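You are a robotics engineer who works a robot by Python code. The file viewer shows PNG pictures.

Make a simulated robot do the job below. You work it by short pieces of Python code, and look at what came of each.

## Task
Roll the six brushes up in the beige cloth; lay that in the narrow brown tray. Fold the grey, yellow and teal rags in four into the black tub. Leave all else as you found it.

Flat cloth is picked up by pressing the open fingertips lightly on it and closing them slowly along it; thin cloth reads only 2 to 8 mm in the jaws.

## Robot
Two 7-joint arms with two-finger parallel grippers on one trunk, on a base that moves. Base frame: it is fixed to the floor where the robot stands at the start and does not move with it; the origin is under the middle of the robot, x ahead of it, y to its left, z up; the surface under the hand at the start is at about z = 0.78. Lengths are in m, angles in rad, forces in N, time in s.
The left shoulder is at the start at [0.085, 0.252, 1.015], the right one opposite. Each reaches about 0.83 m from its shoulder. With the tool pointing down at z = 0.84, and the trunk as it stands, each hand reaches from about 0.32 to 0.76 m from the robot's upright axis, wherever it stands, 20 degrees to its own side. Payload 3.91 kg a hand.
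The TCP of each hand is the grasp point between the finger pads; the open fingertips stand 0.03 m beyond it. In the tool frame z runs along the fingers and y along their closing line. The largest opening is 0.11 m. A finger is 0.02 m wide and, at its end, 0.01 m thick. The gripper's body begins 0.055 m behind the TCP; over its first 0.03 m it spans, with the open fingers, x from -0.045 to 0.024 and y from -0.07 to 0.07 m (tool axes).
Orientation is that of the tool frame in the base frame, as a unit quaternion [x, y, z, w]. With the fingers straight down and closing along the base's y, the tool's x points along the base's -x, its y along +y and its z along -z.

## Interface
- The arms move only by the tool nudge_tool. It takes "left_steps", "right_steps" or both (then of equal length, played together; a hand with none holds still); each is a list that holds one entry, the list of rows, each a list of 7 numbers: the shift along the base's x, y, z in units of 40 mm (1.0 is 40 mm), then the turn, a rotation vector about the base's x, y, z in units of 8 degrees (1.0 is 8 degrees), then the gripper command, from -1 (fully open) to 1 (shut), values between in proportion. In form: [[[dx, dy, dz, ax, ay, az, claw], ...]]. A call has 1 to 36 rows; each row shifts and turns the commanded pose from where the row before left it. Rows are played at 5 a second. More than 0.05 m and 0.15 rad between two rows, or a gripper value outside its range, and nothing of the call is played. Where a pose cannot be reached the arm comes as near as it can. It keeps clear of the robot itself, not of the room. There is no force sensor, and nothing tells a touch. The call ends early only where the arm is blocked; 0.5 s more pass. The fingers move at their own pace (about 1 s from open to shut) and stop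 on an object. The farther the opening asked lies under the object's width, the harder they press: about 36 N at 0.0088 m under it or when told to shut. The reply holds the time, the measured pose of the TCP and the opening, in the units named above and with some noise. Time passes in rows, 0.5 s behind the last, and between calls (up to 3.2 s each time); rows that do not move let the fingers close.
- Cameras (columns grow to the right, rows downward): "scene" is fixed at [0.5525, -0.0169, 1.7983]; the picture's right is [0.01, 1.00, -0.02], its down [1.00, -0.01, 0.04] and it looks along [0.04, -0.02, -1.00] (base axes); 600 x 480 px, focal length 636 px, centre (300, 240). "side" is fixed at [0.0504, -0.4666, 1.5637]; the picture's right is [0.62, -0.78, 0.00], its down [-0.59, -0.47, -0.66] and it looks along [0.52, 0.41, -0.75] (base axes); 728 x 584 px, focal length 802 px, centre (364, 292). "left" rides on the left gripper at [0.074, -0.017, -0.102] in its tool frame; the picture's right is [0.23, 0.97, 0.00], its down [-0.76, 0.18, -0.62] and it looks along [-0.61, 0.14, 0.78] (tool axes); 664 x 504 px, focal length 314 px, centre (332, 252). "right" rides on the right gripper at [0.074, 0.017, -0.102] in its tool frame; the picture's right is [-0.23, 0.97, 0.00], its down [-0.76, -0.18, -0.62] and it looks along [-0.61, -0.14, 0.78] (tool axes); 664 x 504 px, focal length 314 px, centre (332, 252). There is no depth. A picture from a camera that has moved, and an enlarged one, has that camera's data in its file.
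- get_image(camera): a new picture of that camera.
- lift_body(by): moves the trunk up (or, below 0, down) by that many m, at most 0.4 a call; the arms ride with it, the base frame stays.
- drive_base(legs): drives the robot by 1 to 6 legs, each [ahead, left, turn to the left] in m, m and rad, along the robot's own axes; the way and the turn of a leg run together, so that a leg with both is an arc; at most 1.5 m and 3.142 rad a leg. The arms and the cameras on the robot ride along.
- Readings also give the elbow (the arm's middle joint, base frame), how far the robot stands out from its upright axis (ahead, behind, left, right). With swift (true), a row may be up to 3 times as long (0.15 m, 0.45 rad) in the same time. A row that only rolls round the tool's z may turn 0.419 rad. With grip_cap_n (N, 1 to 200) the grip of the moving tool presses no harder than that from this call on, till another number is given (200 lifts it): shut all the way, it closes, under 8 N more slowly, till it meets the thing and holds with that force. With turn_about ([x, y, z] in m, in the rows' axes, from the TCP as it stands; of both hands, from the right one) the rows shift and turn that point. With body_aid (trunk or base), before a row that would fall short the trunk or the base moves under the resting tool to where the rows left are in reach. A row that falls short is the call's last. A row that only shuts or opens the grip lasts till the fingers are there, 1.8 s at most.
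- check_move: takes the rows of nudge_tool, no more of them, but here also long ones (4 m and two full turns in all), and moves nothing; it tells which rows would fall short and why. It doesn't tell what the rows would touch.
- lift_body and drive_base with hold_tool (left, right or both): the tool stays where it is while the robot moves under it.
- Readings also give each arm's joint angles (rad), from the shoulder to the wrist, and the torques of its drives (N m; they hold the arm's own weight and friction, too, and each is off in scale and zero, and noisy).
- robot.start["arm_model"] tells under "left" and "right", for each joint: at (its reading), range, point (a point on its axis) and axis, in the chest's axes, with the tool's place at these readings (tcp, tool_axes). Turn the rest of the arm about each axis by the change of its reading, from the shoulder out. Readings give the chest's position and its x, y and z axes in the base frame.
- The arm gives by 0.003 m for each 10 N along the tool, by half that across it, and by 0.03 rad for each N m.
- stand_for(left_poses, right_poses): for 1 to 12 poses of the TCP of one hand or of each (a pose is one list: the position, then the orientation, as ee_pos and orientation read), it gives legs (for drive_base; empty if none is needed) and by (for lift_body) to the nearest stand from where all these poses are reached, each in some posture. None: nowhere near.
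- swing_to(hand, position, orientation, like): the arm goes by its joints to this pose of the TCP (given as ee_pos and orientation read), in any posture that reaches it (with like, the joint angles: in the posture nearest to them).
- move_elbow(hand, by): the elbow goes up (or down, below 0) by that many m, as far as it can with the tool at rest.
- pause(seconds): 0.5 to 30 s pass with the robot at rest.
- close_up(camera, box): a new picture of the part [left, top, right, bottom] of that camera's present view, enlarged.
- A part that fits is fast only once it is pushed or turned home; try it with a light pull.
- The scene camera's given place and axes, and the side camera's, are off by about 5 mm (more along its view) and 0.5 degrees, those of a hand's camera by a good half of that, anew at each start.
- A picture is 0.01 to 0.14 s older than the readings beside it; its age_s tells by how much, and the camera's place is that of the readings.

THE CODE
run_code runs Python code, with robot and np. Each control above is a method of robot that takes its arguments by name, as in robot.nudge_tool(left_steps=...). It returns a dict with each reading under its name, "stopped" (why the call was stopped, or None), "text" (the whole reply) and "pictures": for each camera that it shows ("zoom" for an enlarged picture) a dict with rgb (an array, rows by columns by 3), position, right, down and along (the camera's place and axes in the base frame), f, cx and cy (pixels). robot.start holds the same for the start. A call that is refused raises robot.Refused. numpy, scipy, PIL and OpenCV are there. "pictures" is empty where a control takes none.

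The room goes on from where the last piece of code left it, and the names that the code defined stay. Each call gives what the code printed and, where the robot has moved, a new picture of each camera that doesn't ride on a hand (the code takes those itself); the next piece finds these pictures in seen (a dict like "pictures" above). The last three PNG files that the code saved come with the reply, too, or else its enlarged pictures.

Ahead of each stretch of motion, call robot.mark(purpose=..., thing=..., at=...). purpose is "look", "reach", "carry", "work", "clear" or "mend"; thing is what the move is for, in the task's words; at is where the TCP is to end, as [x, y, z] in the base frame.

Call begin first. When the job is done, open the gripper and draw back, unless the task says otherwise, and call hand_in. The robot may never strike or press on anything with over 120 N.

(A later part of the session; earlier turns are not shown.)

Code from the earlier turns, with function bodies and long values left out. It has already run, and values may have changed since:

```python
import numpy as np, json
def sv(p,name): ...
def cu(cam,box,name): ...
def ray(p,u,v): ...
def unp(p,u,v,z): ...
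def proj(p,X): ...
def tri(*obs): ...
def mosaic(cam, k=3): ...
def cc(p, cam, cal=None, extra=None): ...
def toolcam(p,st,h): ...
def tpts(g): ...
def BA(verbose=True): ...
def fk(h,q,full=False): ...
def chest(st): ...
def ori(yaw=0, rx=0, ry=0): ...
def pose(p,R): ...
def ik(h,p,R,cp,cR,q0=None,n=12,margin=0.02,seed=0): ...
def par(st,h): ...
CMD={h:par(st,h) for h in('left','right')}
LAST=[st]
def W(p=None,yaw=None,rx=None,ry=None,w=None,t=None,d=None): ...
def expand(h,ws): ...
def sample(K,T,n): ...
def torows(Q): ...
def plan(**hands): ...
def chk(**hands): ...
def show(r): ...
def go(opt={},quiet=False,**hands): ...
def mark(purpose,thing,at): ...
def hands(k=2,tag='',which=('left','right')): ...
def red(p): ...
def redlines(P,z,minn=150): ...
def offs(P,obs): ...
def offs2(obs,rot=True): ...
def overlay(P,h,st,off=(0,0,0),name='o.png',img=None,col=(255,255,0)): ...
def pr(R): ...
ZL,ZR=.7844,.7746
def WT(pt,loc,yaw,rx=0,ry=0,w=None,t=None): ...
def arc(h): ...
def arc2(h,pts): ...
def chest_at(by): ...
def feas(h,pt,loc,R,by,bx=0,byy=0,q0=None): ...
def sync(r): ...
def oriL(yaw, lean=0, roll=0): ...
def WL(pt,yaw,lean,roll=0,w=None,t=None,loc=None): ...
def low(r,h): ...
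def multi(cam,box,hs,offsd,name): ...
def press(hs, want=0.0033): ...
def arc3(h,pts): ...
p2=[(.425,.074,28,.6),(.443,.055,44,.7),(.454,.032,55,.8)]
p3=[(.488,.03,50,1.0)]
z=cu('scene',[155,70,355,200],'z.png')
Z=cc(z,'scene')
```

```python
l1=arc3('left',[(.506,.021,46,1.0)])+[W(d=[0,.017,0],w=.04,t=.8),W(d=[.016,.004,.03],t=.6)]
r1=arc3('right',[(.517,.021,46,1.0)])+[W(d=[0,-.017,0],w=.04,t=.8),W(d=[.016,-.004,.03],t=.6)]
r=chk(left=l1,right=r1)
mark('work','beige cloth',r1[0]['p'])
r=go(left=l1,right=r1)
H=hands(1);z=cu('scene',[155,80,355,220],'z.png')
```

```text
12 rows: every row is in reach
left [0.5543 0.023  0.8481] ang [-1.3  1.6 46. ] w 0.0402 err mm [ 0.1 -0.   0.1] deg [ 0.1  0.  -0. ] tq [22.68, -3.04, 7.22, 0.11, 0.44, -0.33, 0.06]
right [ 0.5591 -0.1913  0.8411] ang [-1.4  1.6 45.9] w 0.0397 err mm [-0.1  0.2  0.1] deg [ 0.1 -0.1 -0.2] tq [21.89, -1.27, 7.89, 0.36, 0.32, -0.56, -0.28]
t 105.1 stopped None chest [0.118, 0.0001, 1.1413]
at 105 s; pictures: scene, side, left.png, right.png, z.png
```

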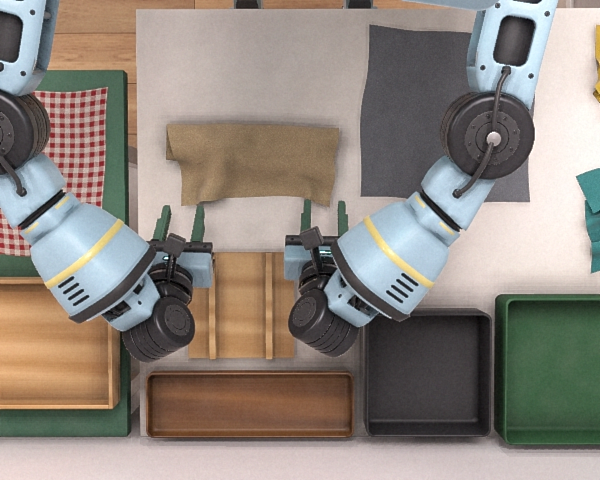

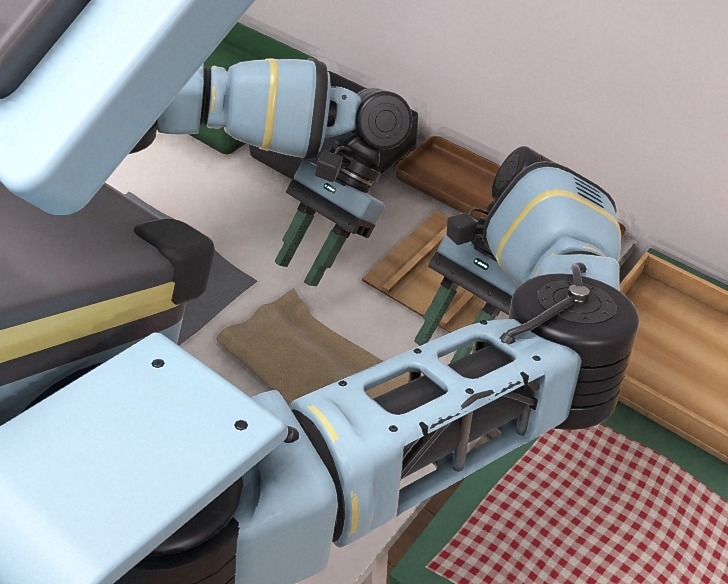

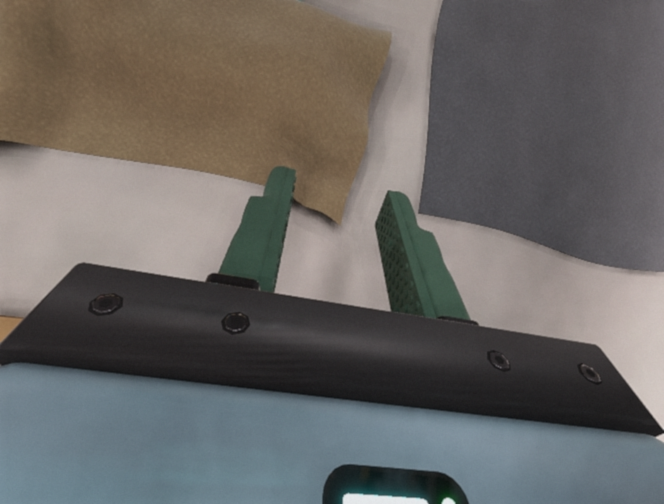

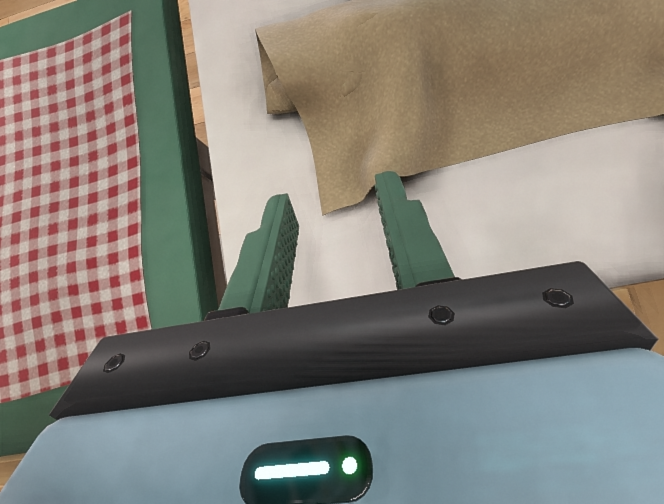

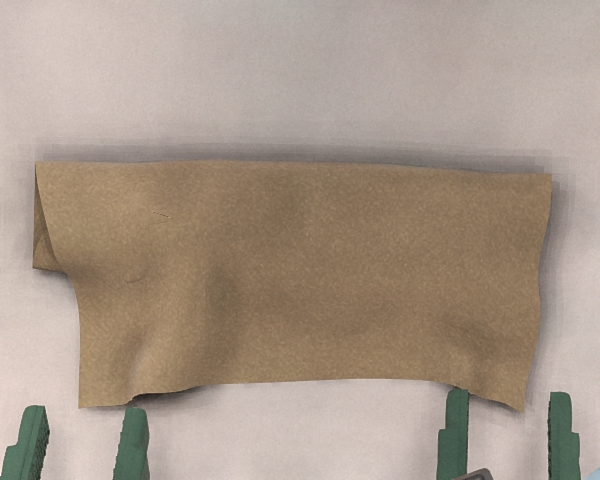

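```python
Z=cc(z,'scene')
for n,u,zz in(('nearR',(36,162),.79),('near1',(170,160),.793),('near2',(420,166),.793),('nearL',(552,175),.79),('farR',(33,268),.783),('edge',(290,381),.781),('eR',(79,408),.781),('eL',(524,412),.781)):print(n,unp(Z,*u,zz))
gR=np.array([.435,-.15]);gL=np.array([.44,-.018])
r1=[W([.50,-.185,.87],yaw=35,rx=0,ry=18,w=.07,t=1.4),W([*gR,.85],yaw=88,ry=0,w=.088,t=1.6)]
l1=[W([.50,.02,.877],yaw=-39,rx=0,ry=18,w=.07,t=1.4),W([*gL,.857],yaw=-92,ry=0,w=.088,t=1.6)]
r=chk(left=l1+[W([None,None,.817])],right=r1+[W([None,None,.81])])
assert 'every row' in r['text']
mark('reach','rolled beige cloth',[*gR,.81])
r=go(left=l1,right=r1)
H=hands(1)
```

```text
nearR [ 0.4024 -0.2204  0.79  ]
near1 [ 0.4028 -0.1495  0.793 ]
near2 [ 0.4076 -0.0186  0.793 ]
nearL [0.4128 0.0507 0.79  ]
farR [ 0.4572 -0.2246  0.783 ]
edge [ 0.5188 -0.0894  0.781 ]
eR [ 0.5316 -0.202   0.781 ]
eL [0.5369 0.035  0.781 ]
20 rows: every row is in reach
left [ 0.4403 -0.0175  0.8574] ang [-92.3   0.1  -0.2] w 0.0875 err mm [0.3 0.5 0.4] deg [ 0.1 -0.2 -0.3] tq [16.8, -2.75, 9.83, 0.33, -0.05, 0.09, 0.01]
right [ 0.4353 -0.1502  0.8503] ang [87.7 -0.2  0.1] w 0.088 err mm [ 0.3 -0.2  0.3] deg [-0.2  0.1 -0.3] tq [15.99, -1.07, 8.31, 2.69, -0.08, -0.03, -0.2]
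t 109.1 stopped None chest [0.1183, -0.0002, 1.1407]
at 109 s; pictures: scene, side, left.png, right.png
```

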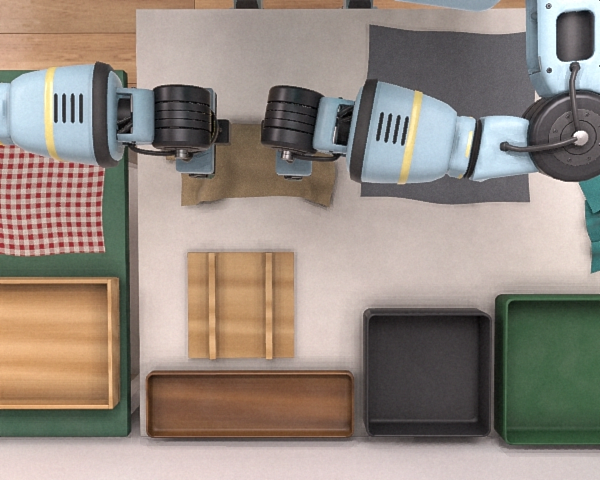

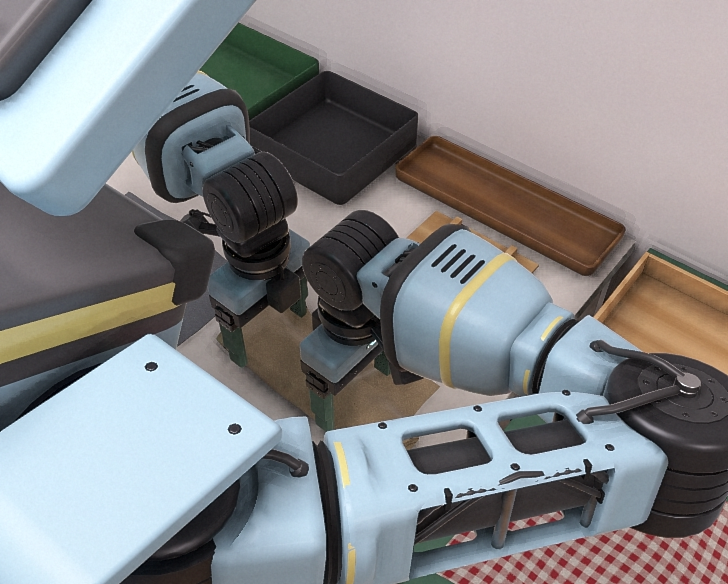

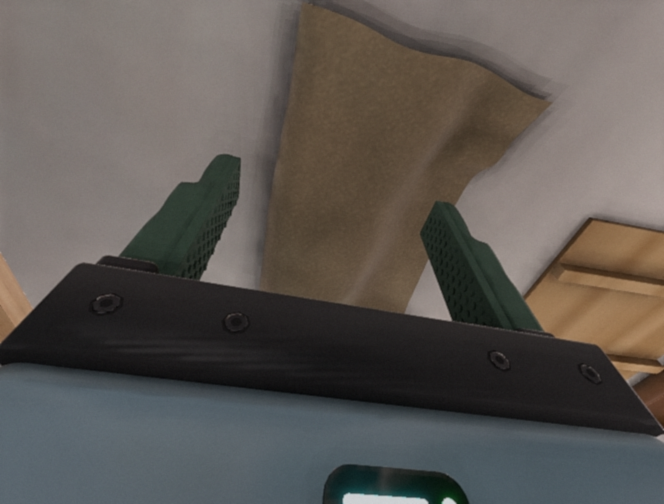

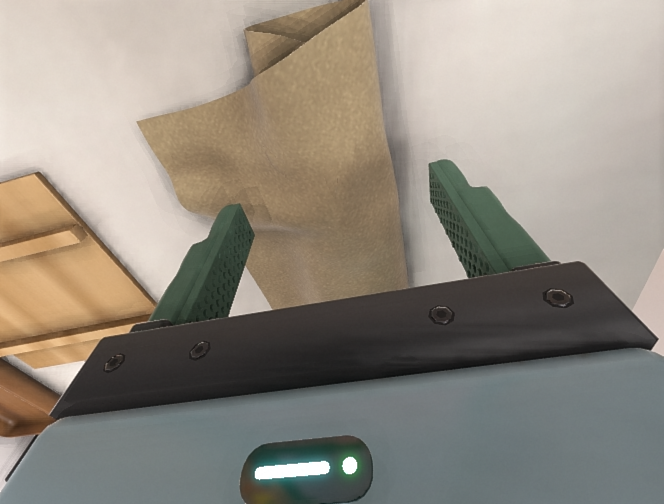

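```python
PL=cc(H['left'],'left');print([unp(PL,*u,.795) for u in((400,200),(440,120),(275,200))])
mark('reach','rolled beige cloth',[.436,-.15,.809])
r1=[W([.438,-.15,.83],w=.094,t=.6),W([None,None,.8092],t=.7),W(t=.2),W([.434,None,None],w=.02,t=2.0),W(t=.4)]
l1=[W([.445,-.018,.838],w=.096,t=.6),W([None,None,.8178],t=.7),W(t=.2),W([.440,None,None],w=.02,t=2.0),W(t=.4)]
r=go(opt=dict(grip_cap_n=18),left=l1,right=r1)
H=hands(1);z=cu('scene',[155,80,355,220],'z.png')
```

```text
[array([ 0.4797, -0.0303,  0.795 ]), array([0.4846, 0.0158, 0.795 ]), array([ 0.4088, -0.0439,  0.795 ])]
left [ 0.4403 -0.0183  0.819 ] ang [-91.9   0.1  -0.1] w 0.0432 err mm [ 0.3 -0.3  1.2] deg [ 0.1 -0.1  0.1] tq [16.87, -2.35, 9.59, 0.52, -0.33, 0.0, -0.05]
right [ 0.4343 -0.1498  0.81  ] ang [87.9 -0.2  0. ] w 0.0432 err mm [0.3 0.2 0.8] deg [-0.2  0.  -0.1] tq [15.47, -1.09, 7.03, 3.12, -0.1, -0.05, -0.42]
t 115.9 stopped None chest [0.1183, -0.0002, 1.1405]
at 118 s; pictures: scene, side, left.png, right.png, z.png
```

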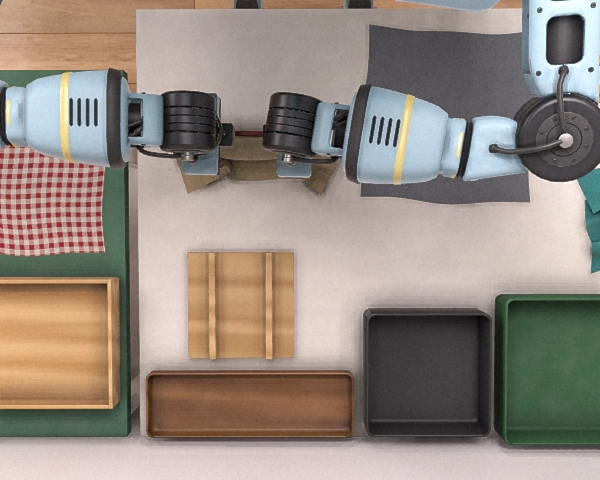

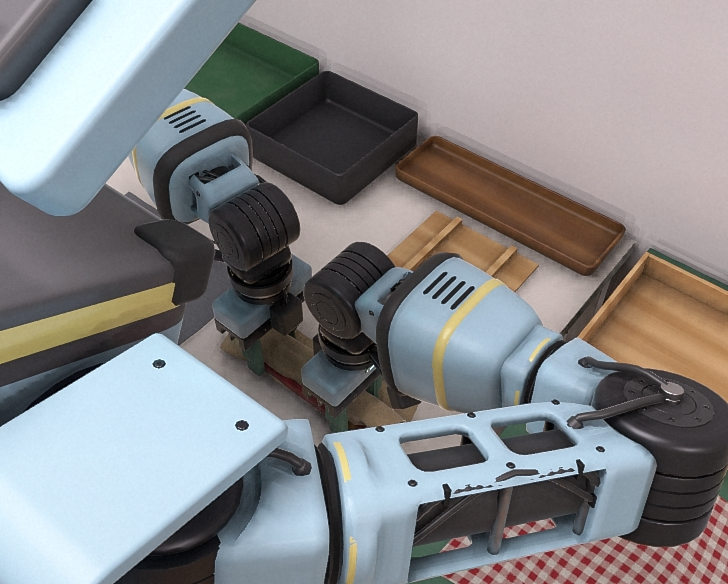

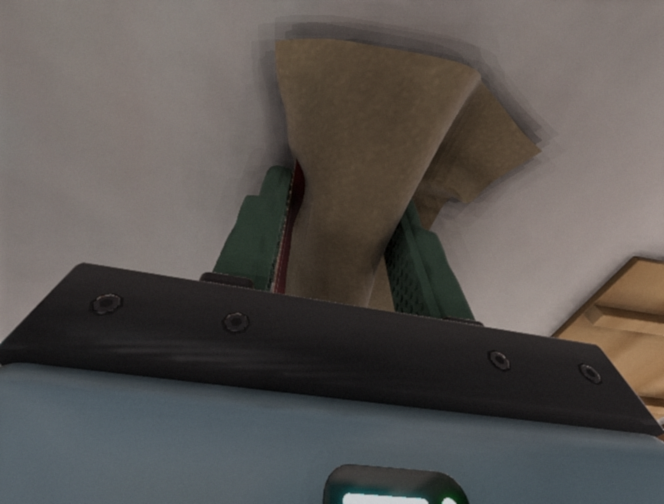

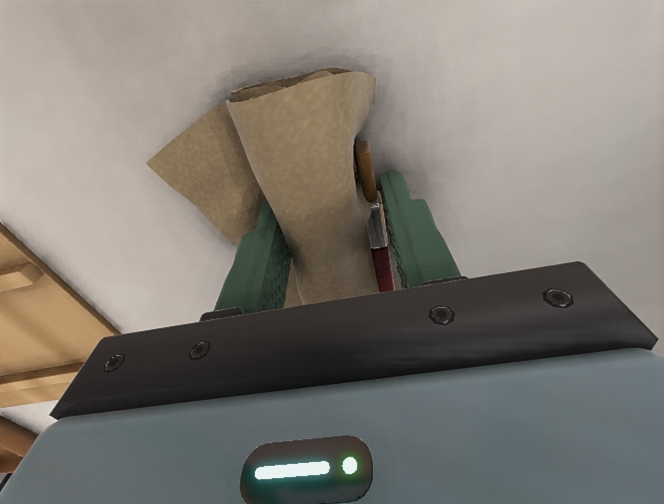

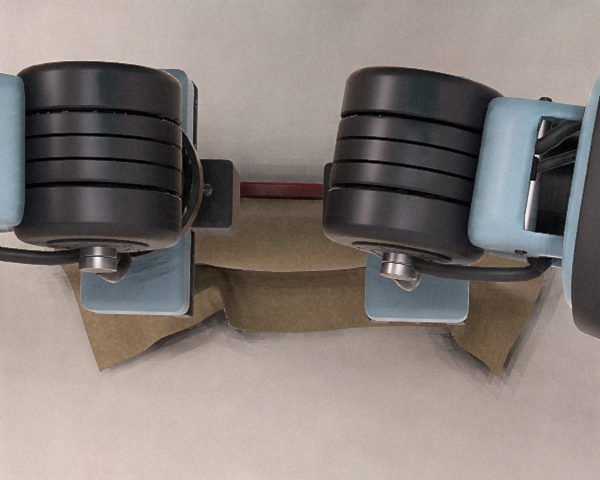

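```python
a=cu('left',[230,110,370,300],'a.png');b=cu('right',[300,100,440,300],'b.png');c=cu('side',[215,320,395,450],'c.png')
```

```text
at 123 s; pictures: a.png, b.png, c.png
```

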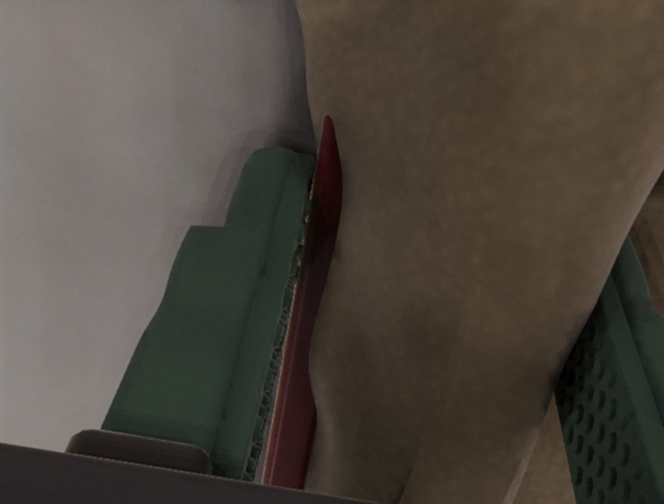

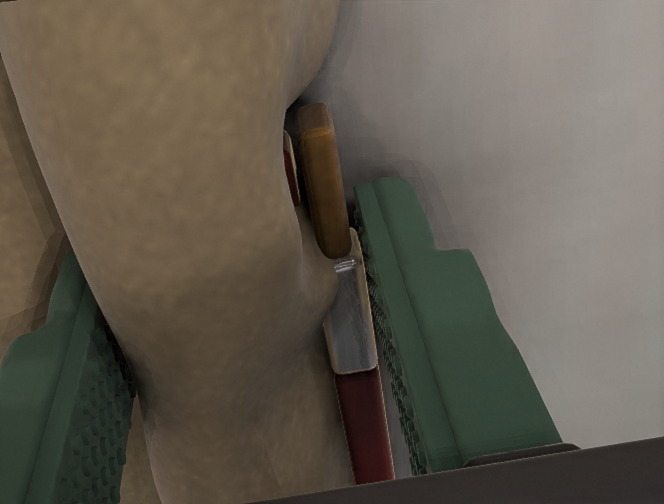

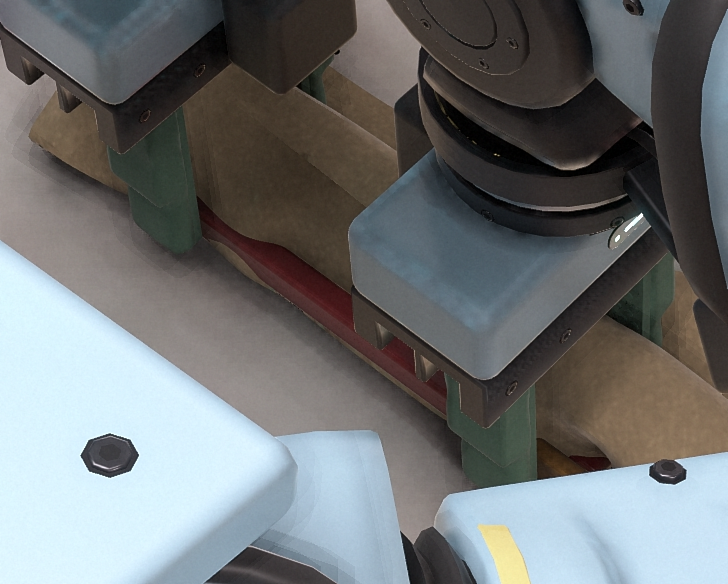

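```python
mark('mend','rolled beige cloth',CMD['right'][:3])
for h in CMD: CMD[h][6]=.040
r=go(left=[W(d=[-.004,0,.001],w=.062,t=1.2)],right=[W(d=[-.004,0,.001],w=.062,t=1.2)])
a=cu('left',[190,60,410,300],'a.png');b=cu('right',[250,60,470,300],'b.png');c=cu('side',[215,320,395,450],'c.png')
```

```text
left [ 0.4365 -0.018   0.819 ] ang [-91.9   0.2  -0.2] w 0.0618 err mm [0.5 0.  0.2] deg [ 0.2 -0.2  0.1] tq [17.2, -3.04, 9.65, 1.16, -0.08, 0.01, 0.0]
right [ 0.4304 -0.1496  0.8105] ang [87.9 -0.1 -0.1] w 0.0645 err mm [0.4 0.4 0.3] deg [-0.1 -0.1 -0.1] tq [15.78, -0.7, 7.31, 3.31, -0.09, 0.01, -0.21]
t 125.5 stopped None chest [0.1183, -0.0002, 1.1406]
at 126 s; pictures: scene, side, a.png, b.png, c.png
```

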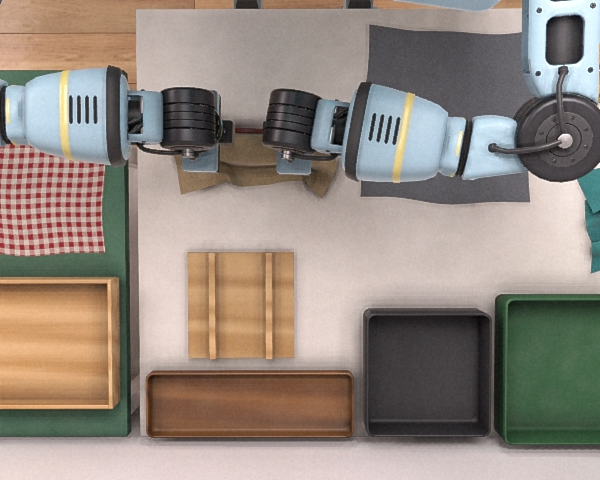

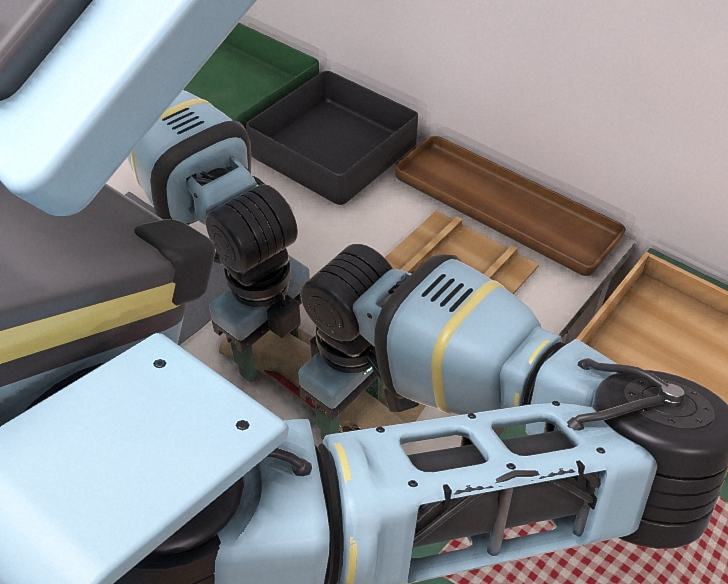

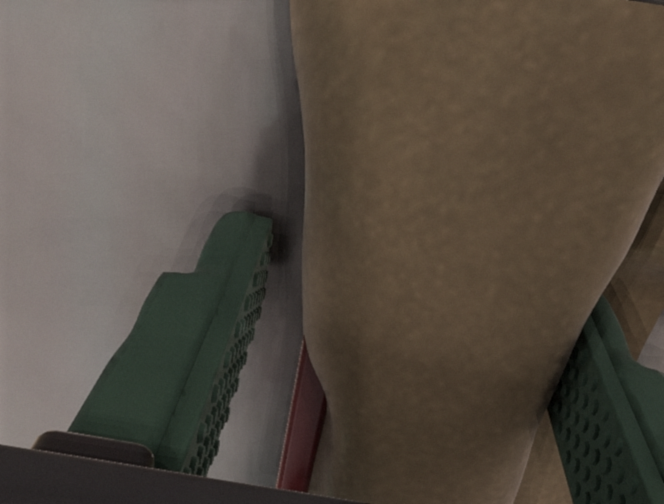

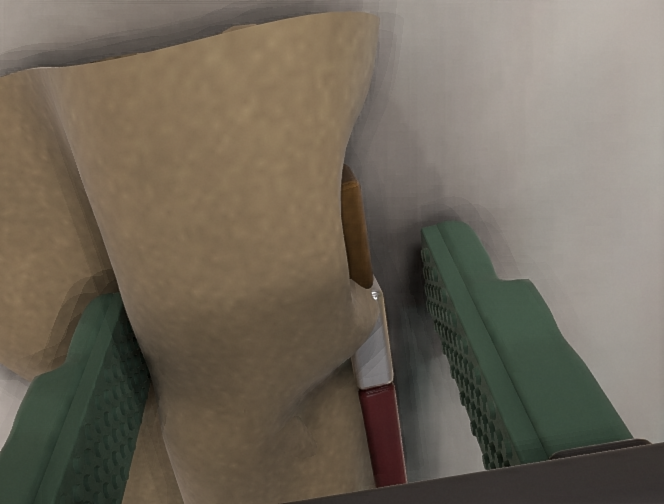

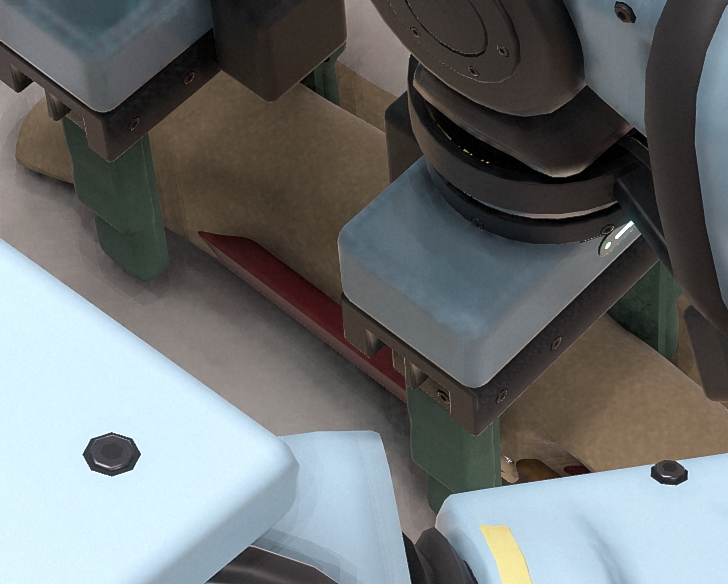

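```python
mark('mend','beige cloth',[.545,-.18,.85])
r1=[W(d=[.004,0,.004],w=.075,t=.4),W([.445,-.155,.858],t=.7),W([.50,-.18,.875],yaw=35,rx=0,ry=18,w=.055,t=1.5),WL([.525,-.18,ZR+.05],-2,48,w=.044,t=1.4)]
l1=[W(d=[.004,0,.004],w=.075,t=.4),W([.45,-.013,.866],t=.7),W([.50,.01,.882],yaw=-39,rx=0,ry=18,w=.055,t=1.5),WL([.525,.01,ZL+.05],-2,48,w=.044,t=1.4)]
r=chk(left=l1,right=r1)
assert 'every row' in r['text']
r=go(opt=dict(grip_cap_n=200),left=l1,right=r1)
H=hands(1);z=cu('scene',[155,90,355,220],'z.png')
```

```text
24 rows: every row is in reach
left [0.5411 0.0095 0.8621] ang [-1.2  1.5 48. ] w 0.044 err mm [0.2 0.1 0.6] deg [0.1 0.1 0.1] tq [22.29, -3.22, 7.49, 0.36, 0.36, -0.36, 0.01]
right [ 0.5406 -0.1804  0.8523] ang [-1.3  1.5 48. ] w 0.044 err mm [-0.3  0.2  0.6] deg [-0.   0.1 -0. ] tq [21.22, -1.02, 7.37, 1.14, 0.39, -0.48, -0.22]
t 131.1 stopped None chest [0.1182, -0.0002, 1.1411]
at 131 s; pictures: scene, side, left.png, right.png, z.png
```

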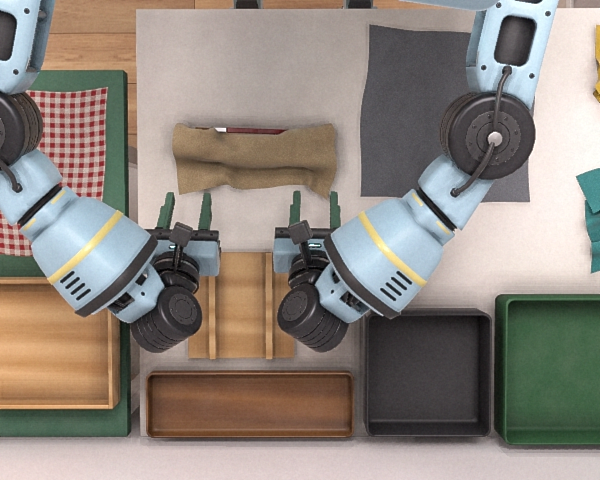

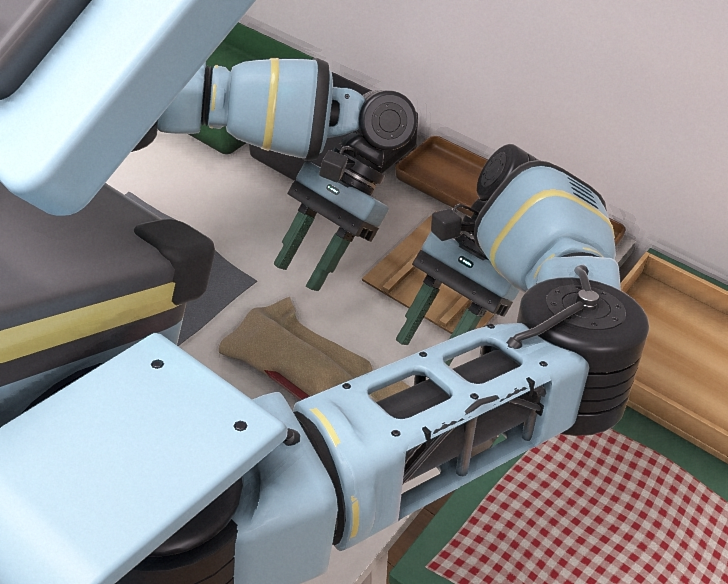

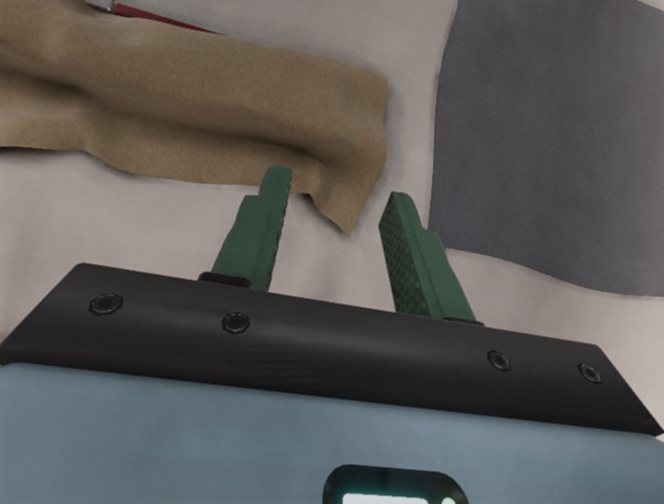

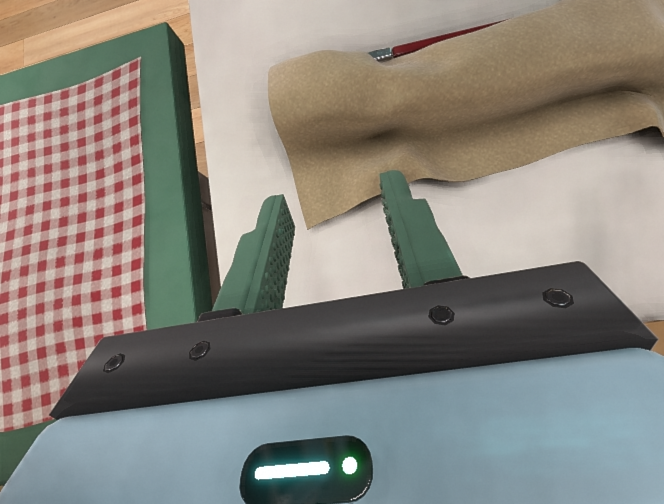

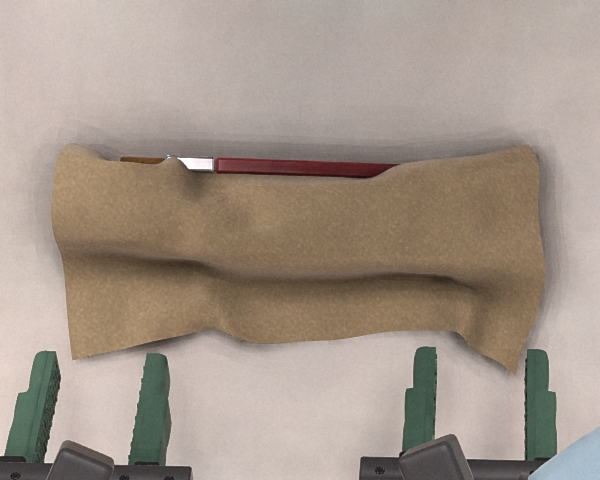

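```python
Z=cc(z,'scene')
for n,u in(('cR',(72,359)),('eR',(150,344)),('cL',(514,374)),('eL',(440,331)),('sideL',(525,345)),('E0',(121,158)),('E1',(395,166))):print(n,unp(Z,*u,.782))
PL=cc(H['left'],'left');PR=cc(H['right'],'right');print(unp(PL,350,235,ZL+.002),unp(PR,308,229,ZR+.002))
```

```text
cR [ 0.5136 -0.2052  0.782 ]
eR [ 0.5061 -0.1635  0.782 ]
cL [0.5246 0.0297 0.782 ]
eL [ 0.5013 -0.0093  0.782 ]
sideL [0.5093 0.0358 0.782 ]
E0 [ 0.4076 -0.1771  0.782 ]
E1 [ 0.4137 -0.032   0.782 ]
[0.5217 0.0293 0.7864] [ 0.5127 -0.2057  0.7766]
at 131 s; pictures: none, as the robot has not moved
```

```python
def uvec(yaw): return np.array([-np.sin(np.radians(yaw)),np.cos(np.radians(yaw)),0])
mark('mend','beige cloth',WL([.5,-.1795,.777],10,48)['p'])
r1=[WL([.501,-.1795,ZR+.014],10,48,t=.8),WL([.500,-.1795,.7735],10,48,t=.8)]
l1=[WL([.501,.005,ZL+.014],-14,48,t=.8),WL([.500,.005,.782],-14,48,t=.8)]
r=chk(left=l1,right=r1)
assert 'every row' in r['text']
r=go(left=l1,right=r1)
for h in CMD:print(h,low(r,h))
dl=.0038-(r['left_ee_pos'][2]-CMD['left'][2]);dr=.0038-(r['right_ee_pos'][2]-CMD['right'][2]);print(dl,dr)
assert max(abs(dl),abs(dr))<.0028
r=go(left=[W(d=-uvec(-14)*.002-[0,0,dl],w=.042,t=.3),W(d=-uvec(-14)*.0175,w=0,t=2.1),W(t=.2)],right=[W(d=uvec(10)*.002-[0,0,dr],w=.042,t=.3),W(d=uvec(10)*.0175,w=0,t=2.1),W(t=.2)])
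z=cu('scene',[155,90,355,220],'z.png')
```

```text
8 rows: every row is in reach
left [0.5157 0.0012 0.8131] ang [-9.7 10.4 47.3] w 0.0437 err mm [0.2 0.1 4. ] deg [-0.1  0.2 -0.1] tq [17.79, -5.16, 5.79, -0.18, -0.29, 0.34, 0.04]
right [ 0.5158 -0.1766  0.8048] ang [ 6.6 -7.6 47.8] w 0.044 err mm [0.1 0.1 4.2] deg [-0.2  0.2  0. ] tq [16.78, -2.12, 5.04, 0.68, -0.48, 1.23, -0.43]
t 132.9 stopped None chest [0.1172, 0.0004, 1.1398]
left (array([[ 0.4941, -0.0191,  0.7861],
       [ 0.5062,  0.0291,  0.7859]]), np.float64(-0.16))
right (array([[ 0.5043, -0.2041,  0.7778],
       [ 0.4957, -0.1549,  0.7777]]), np.float64(-0.17))
-0.000166205967198988 -0.00036620596719896597
left [ 0.5122 -0.016   0.8129] ang [-9.4  9.9 47.5] w 0.0022 err mm [1.5 1.8 3.6] deg [-0.2  0.3  0.4] tq [17.5, -7.51, 5.61, 0.6, -0.02, 1.22, -0.03]
right [ 0.5127 -0.1601  0.8046] ang [ 6.3 -7.  47.8] w 0.0024 err mm [ 0.4 -2.6  3.6] deg [ 0.   0.2 -0.6] tq [17.81, -4.52, 6.55, 2.98, 0.3, 0.94, -0.42]
t 145.2 stopped None chest [0.1173, 0.0004, 1.1395]
at 146 s; pictures: scene, side, z.png
```

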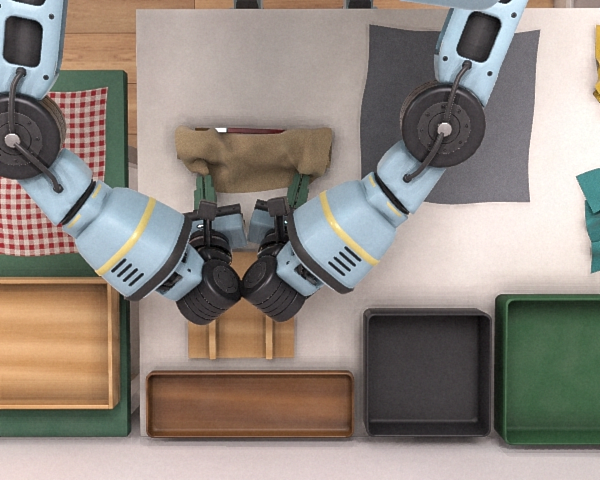

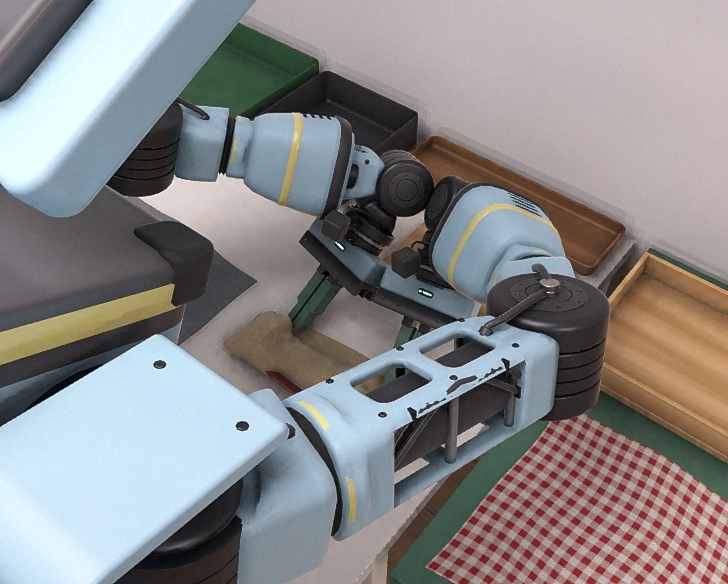

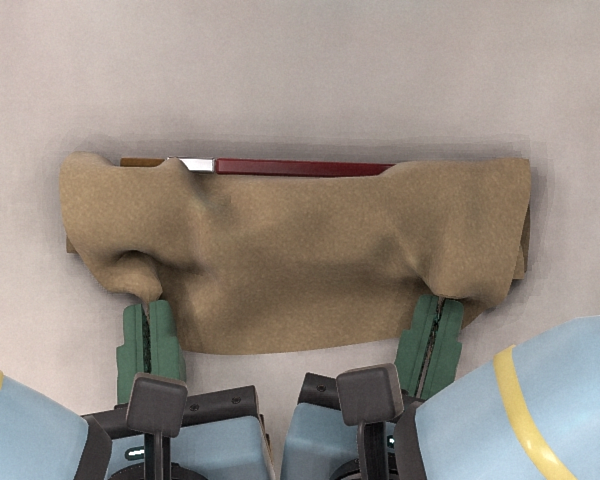

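```python
locF=[-.0095,0,.03]
def arc4(h,pts,yaws=None):
    zt=.783 if h=='left' else .776;y=-.003 if h=='left' else -.168;dx=-.001 if h=='left' else -.003
    return [WL([x+dx,y,zt+dz],(-4 if h=='left' else 0),ln,t=t,loc=locF) for x,dz,ln,t in pts]
p4=[(.495,.018,44,.8),(.47,.06,32,.7),(.43,.098,14,.7),(.39,.108,0,.7),(.365,.10,-6,.6)]
r=chk(left=arc4('left',p4),right=arc4('right',p4))
```

```text
18 rows: right hand would fall short: row 15, 16, 17 (row 15: joint 4 at its end (1 is at the shoulder); short by 0.006 m and 0.017 rad; the last pose is in reach with the trunk moved by 0.1 m; with body_aid the robot looks for a place from which the rows are in reach)
at 146 s; pictures: scene, side
```

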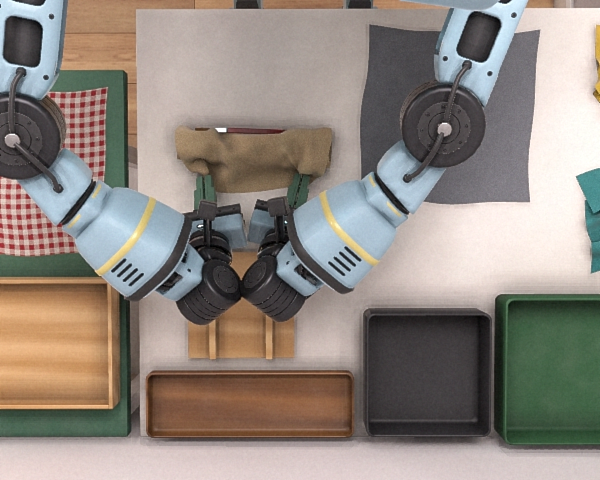

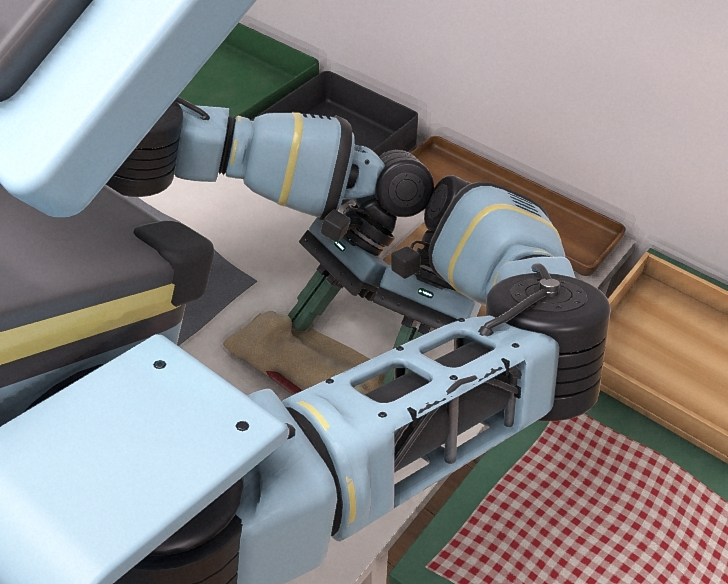

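```python
p4=[(.495,.018,44,.8),(.47,.06,32,.7),(.43,.098,14,.7),(.392,.106,2,.8)]
r=chk(left=arc4('left',p4),right=arc4('right',p4))
assert 'every row' in r['text']
mark('mend','beige cloth',arc4('right',p4)[-1]['p'])
r=go(left=arc4('left',p4),right=arc4('right',p4))
H=hands(1);c=cu('side',[200,300,420,470],'c.png')
```

```text
15 rows: every row is in reach
left [ 0.383  -0.0019  0.9195] ang [-3.9 -0.   2.2] w 0.0022 err mm [0.4 0.5 0.2] deg [-0.2  0.2  0.1] tq [16.34, -2.37, 9.75, -0.22, 0.1, -0.07, 0.02]
right [ 0.3803 -0.1674  0.9131] ang [0.  0.2 1.9] w 0.0024 err mm [-0.3  0.6  0.8] deg [ 0.2 -0.1 -0. ] tq [13.59, -1.48, 7.17, 1.02, -0.1, -0.1, -0.26]
t 149.0 stopped None chest [0.118, -0.0, 1.1418]
at 151 s; pictures: scene, side, left.png, right.png, c.png
```

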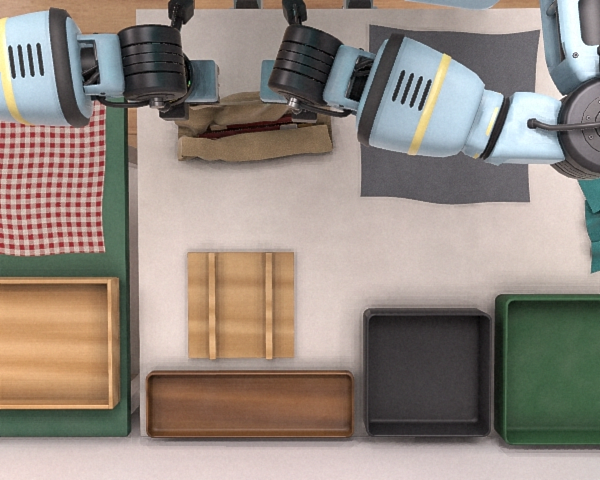

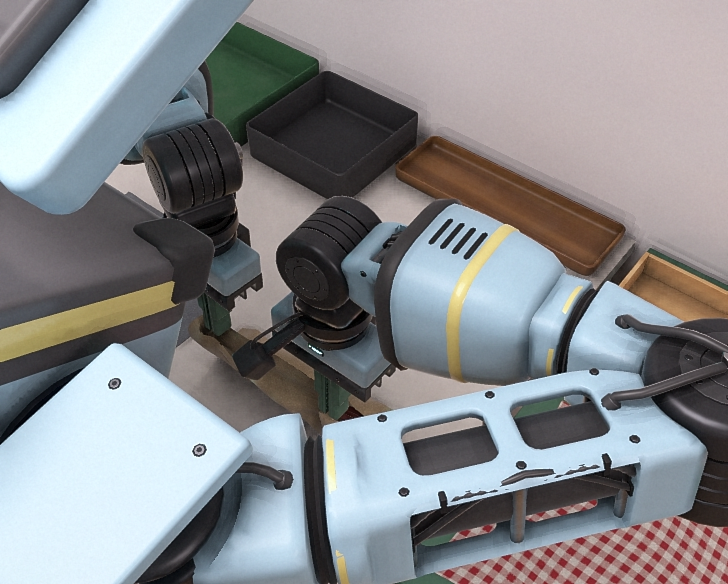

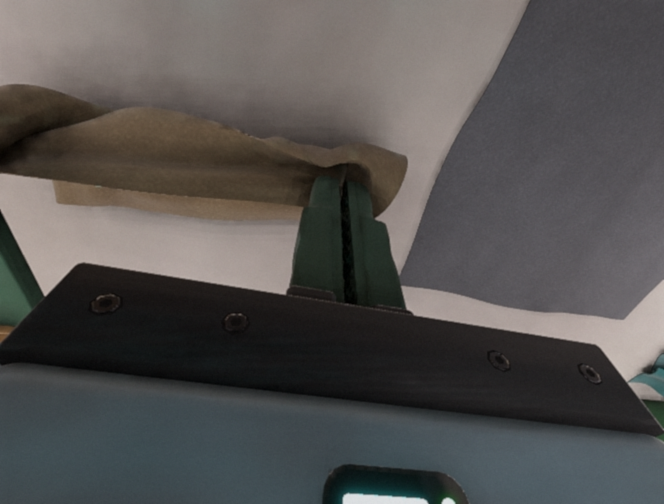

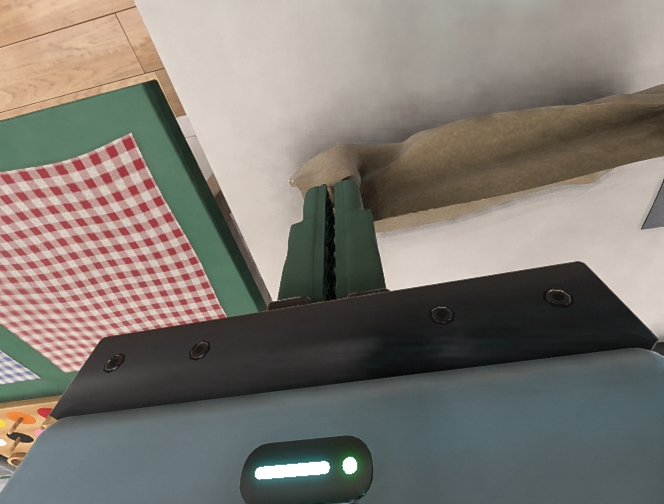

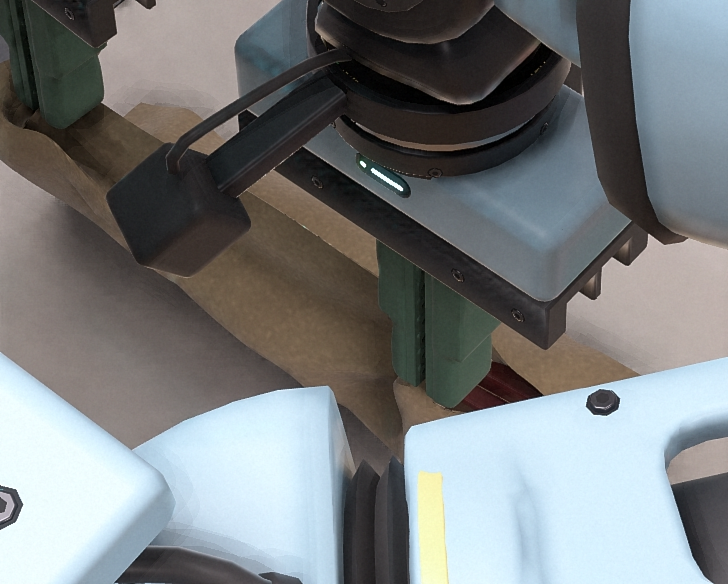

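```python
z=cu('scene',[170,70,260,175],'z1.png');z2_=cu('scene',[250,70,340,175],'z2.png');z3_=cu('scene',[165,50,345,190],'z3.png')
```

```text
at 154 s; pictures: z1.png, z2.png, z3.png
```

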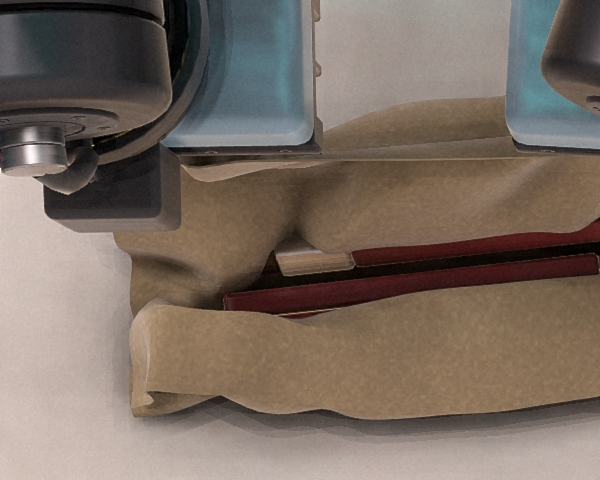

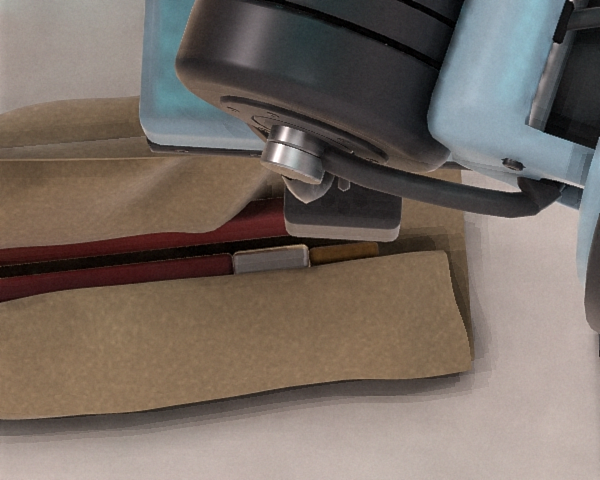

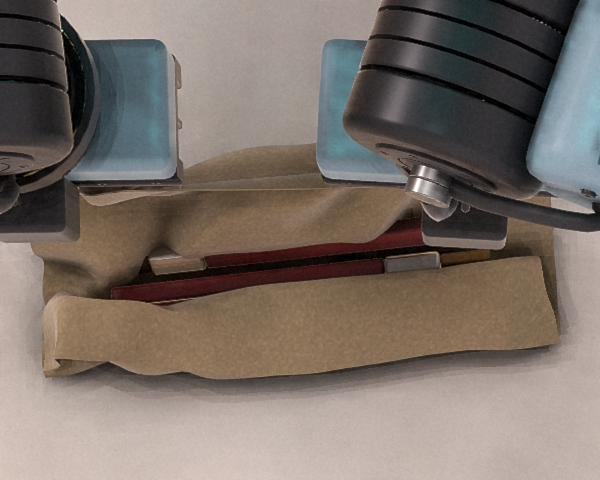

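```python
mark('mend','beige cloth',CMD['right'][:3])
r=robot.drive_base(legs=[[-.2,0,0]],hold_tool='both');LAST[0]=r;show(r);print(r['robot x, y, heading'],r['stands out']);sync(r)
p5=[(.355,.092,-16,.7),(.325,.062,-35,.7),(.308,.036,-52,.8)]
r=chk(left=arc4('left',p5),right=arc4('right',p5))
assert 'every row' in r['text']
mark('mend','beige cloth',arc4('right',p5)[-1]['p'])
r=go(left=arc4('left',p5),right=arc4('right',p5))
z=cu('scene',[165,30,260,175],'z1.png');z3_=cu('scene',[160,20,350,180],'z3.png');c=cu('side',[200,330,420,520],'c.png')
```

```text
left [ 0.3835 -0.0026  0.9199] ang [-4.   0.3  2.2] w 0.0022 err mm [ 0.9 -0.2  0.6] deg [ 0.2  0.2 -0. ] tq [20.81, -2.57, 10.09, -0.96, -0.01, 0.0, -0.01]
right [ 0.3808 -0.168   0.9127] ang [0.  0.  2.1] w 0.0024 err mm [0.2 0.  0.4] deg [0.  0.1 0. ] tq [19.55, -1.63, 8.88, 1.11, -0.14, 0.0, -0.22]
t 158.9 stopped None chest [-0.0813, 0.0001, 1.1398]
[-0.1302, 0.0025, 0.005] [0.57, 0.29, 0.34, 0.49]
11 rows: every row is in reach
left [ 0.2772 -0.0017  0.8304] ang [ -2.4  -3.1 -52. ] w 0.0022 err mm [-0.4 -0.8  0.4] deg [ 0.  -0.1  0.1] tq [15.26, -2.74, 8.3, 1.53, -0.7, -0.52, 0.05]
right [ 0.2753 -0.168   0.8229] ang [  0.    0.3 -52.1] w 0.0024 err mm [-0.2  0.  -0.1] deg [ 0.2 -0.1  0.2] tq [13.5, -0.7, 5.7, 3.85, -0.97, -0.43, -0.14]
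t 161.6 stopped None chest [-0.0813, -0.0, 1.1397]
at 162 s; pictures: scene, side, z1.png, z3.png, c.png
```

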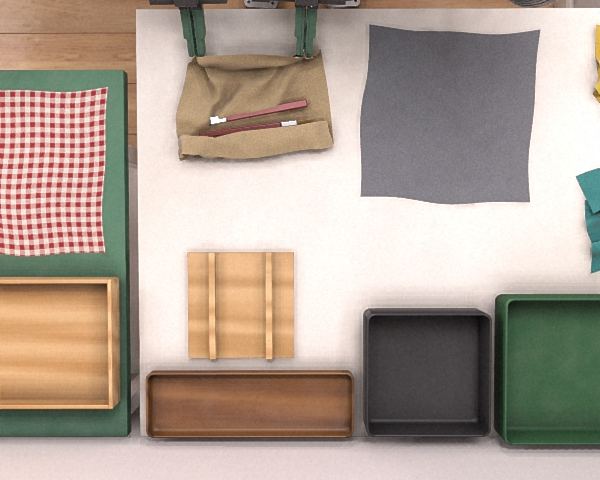

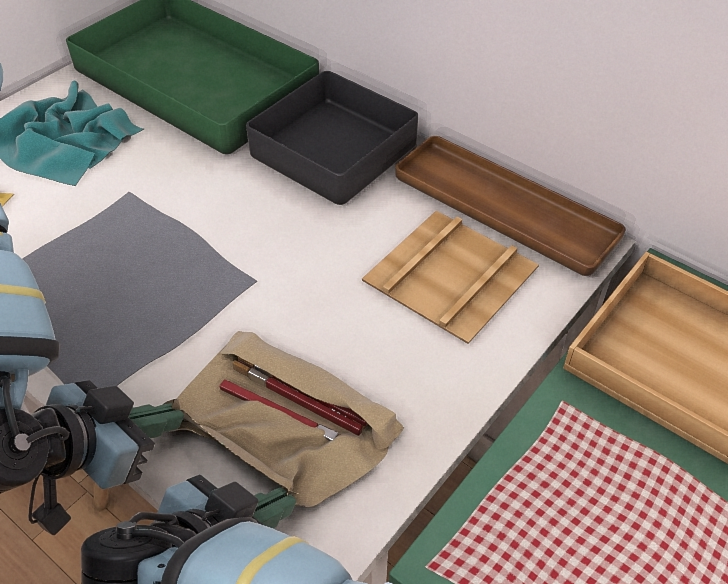

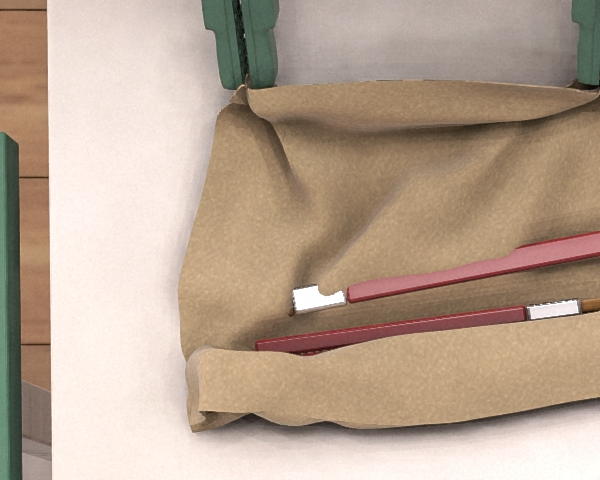

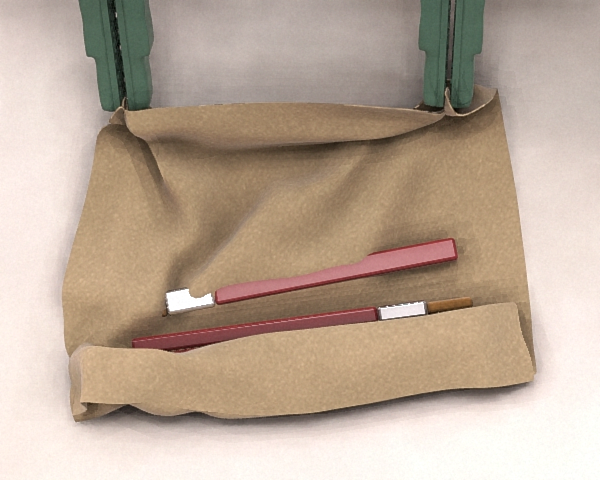

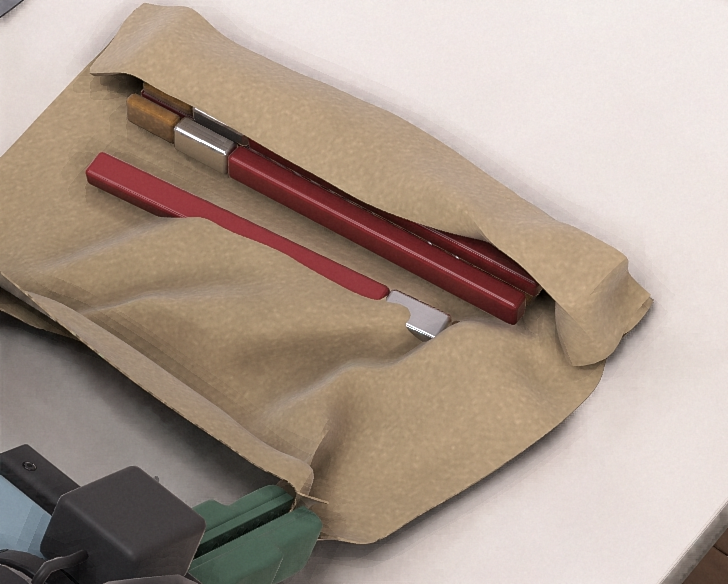

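```python
c1=cu('side',[275,385,375,465],'c1.png');c2=cu('side',[205,345,305,425],'c2.png');z=cu('scene',[190,80,315,150],'z1.png')
```

```text
at 162 s; pictures: c1.png, c2.png, z1.png
```

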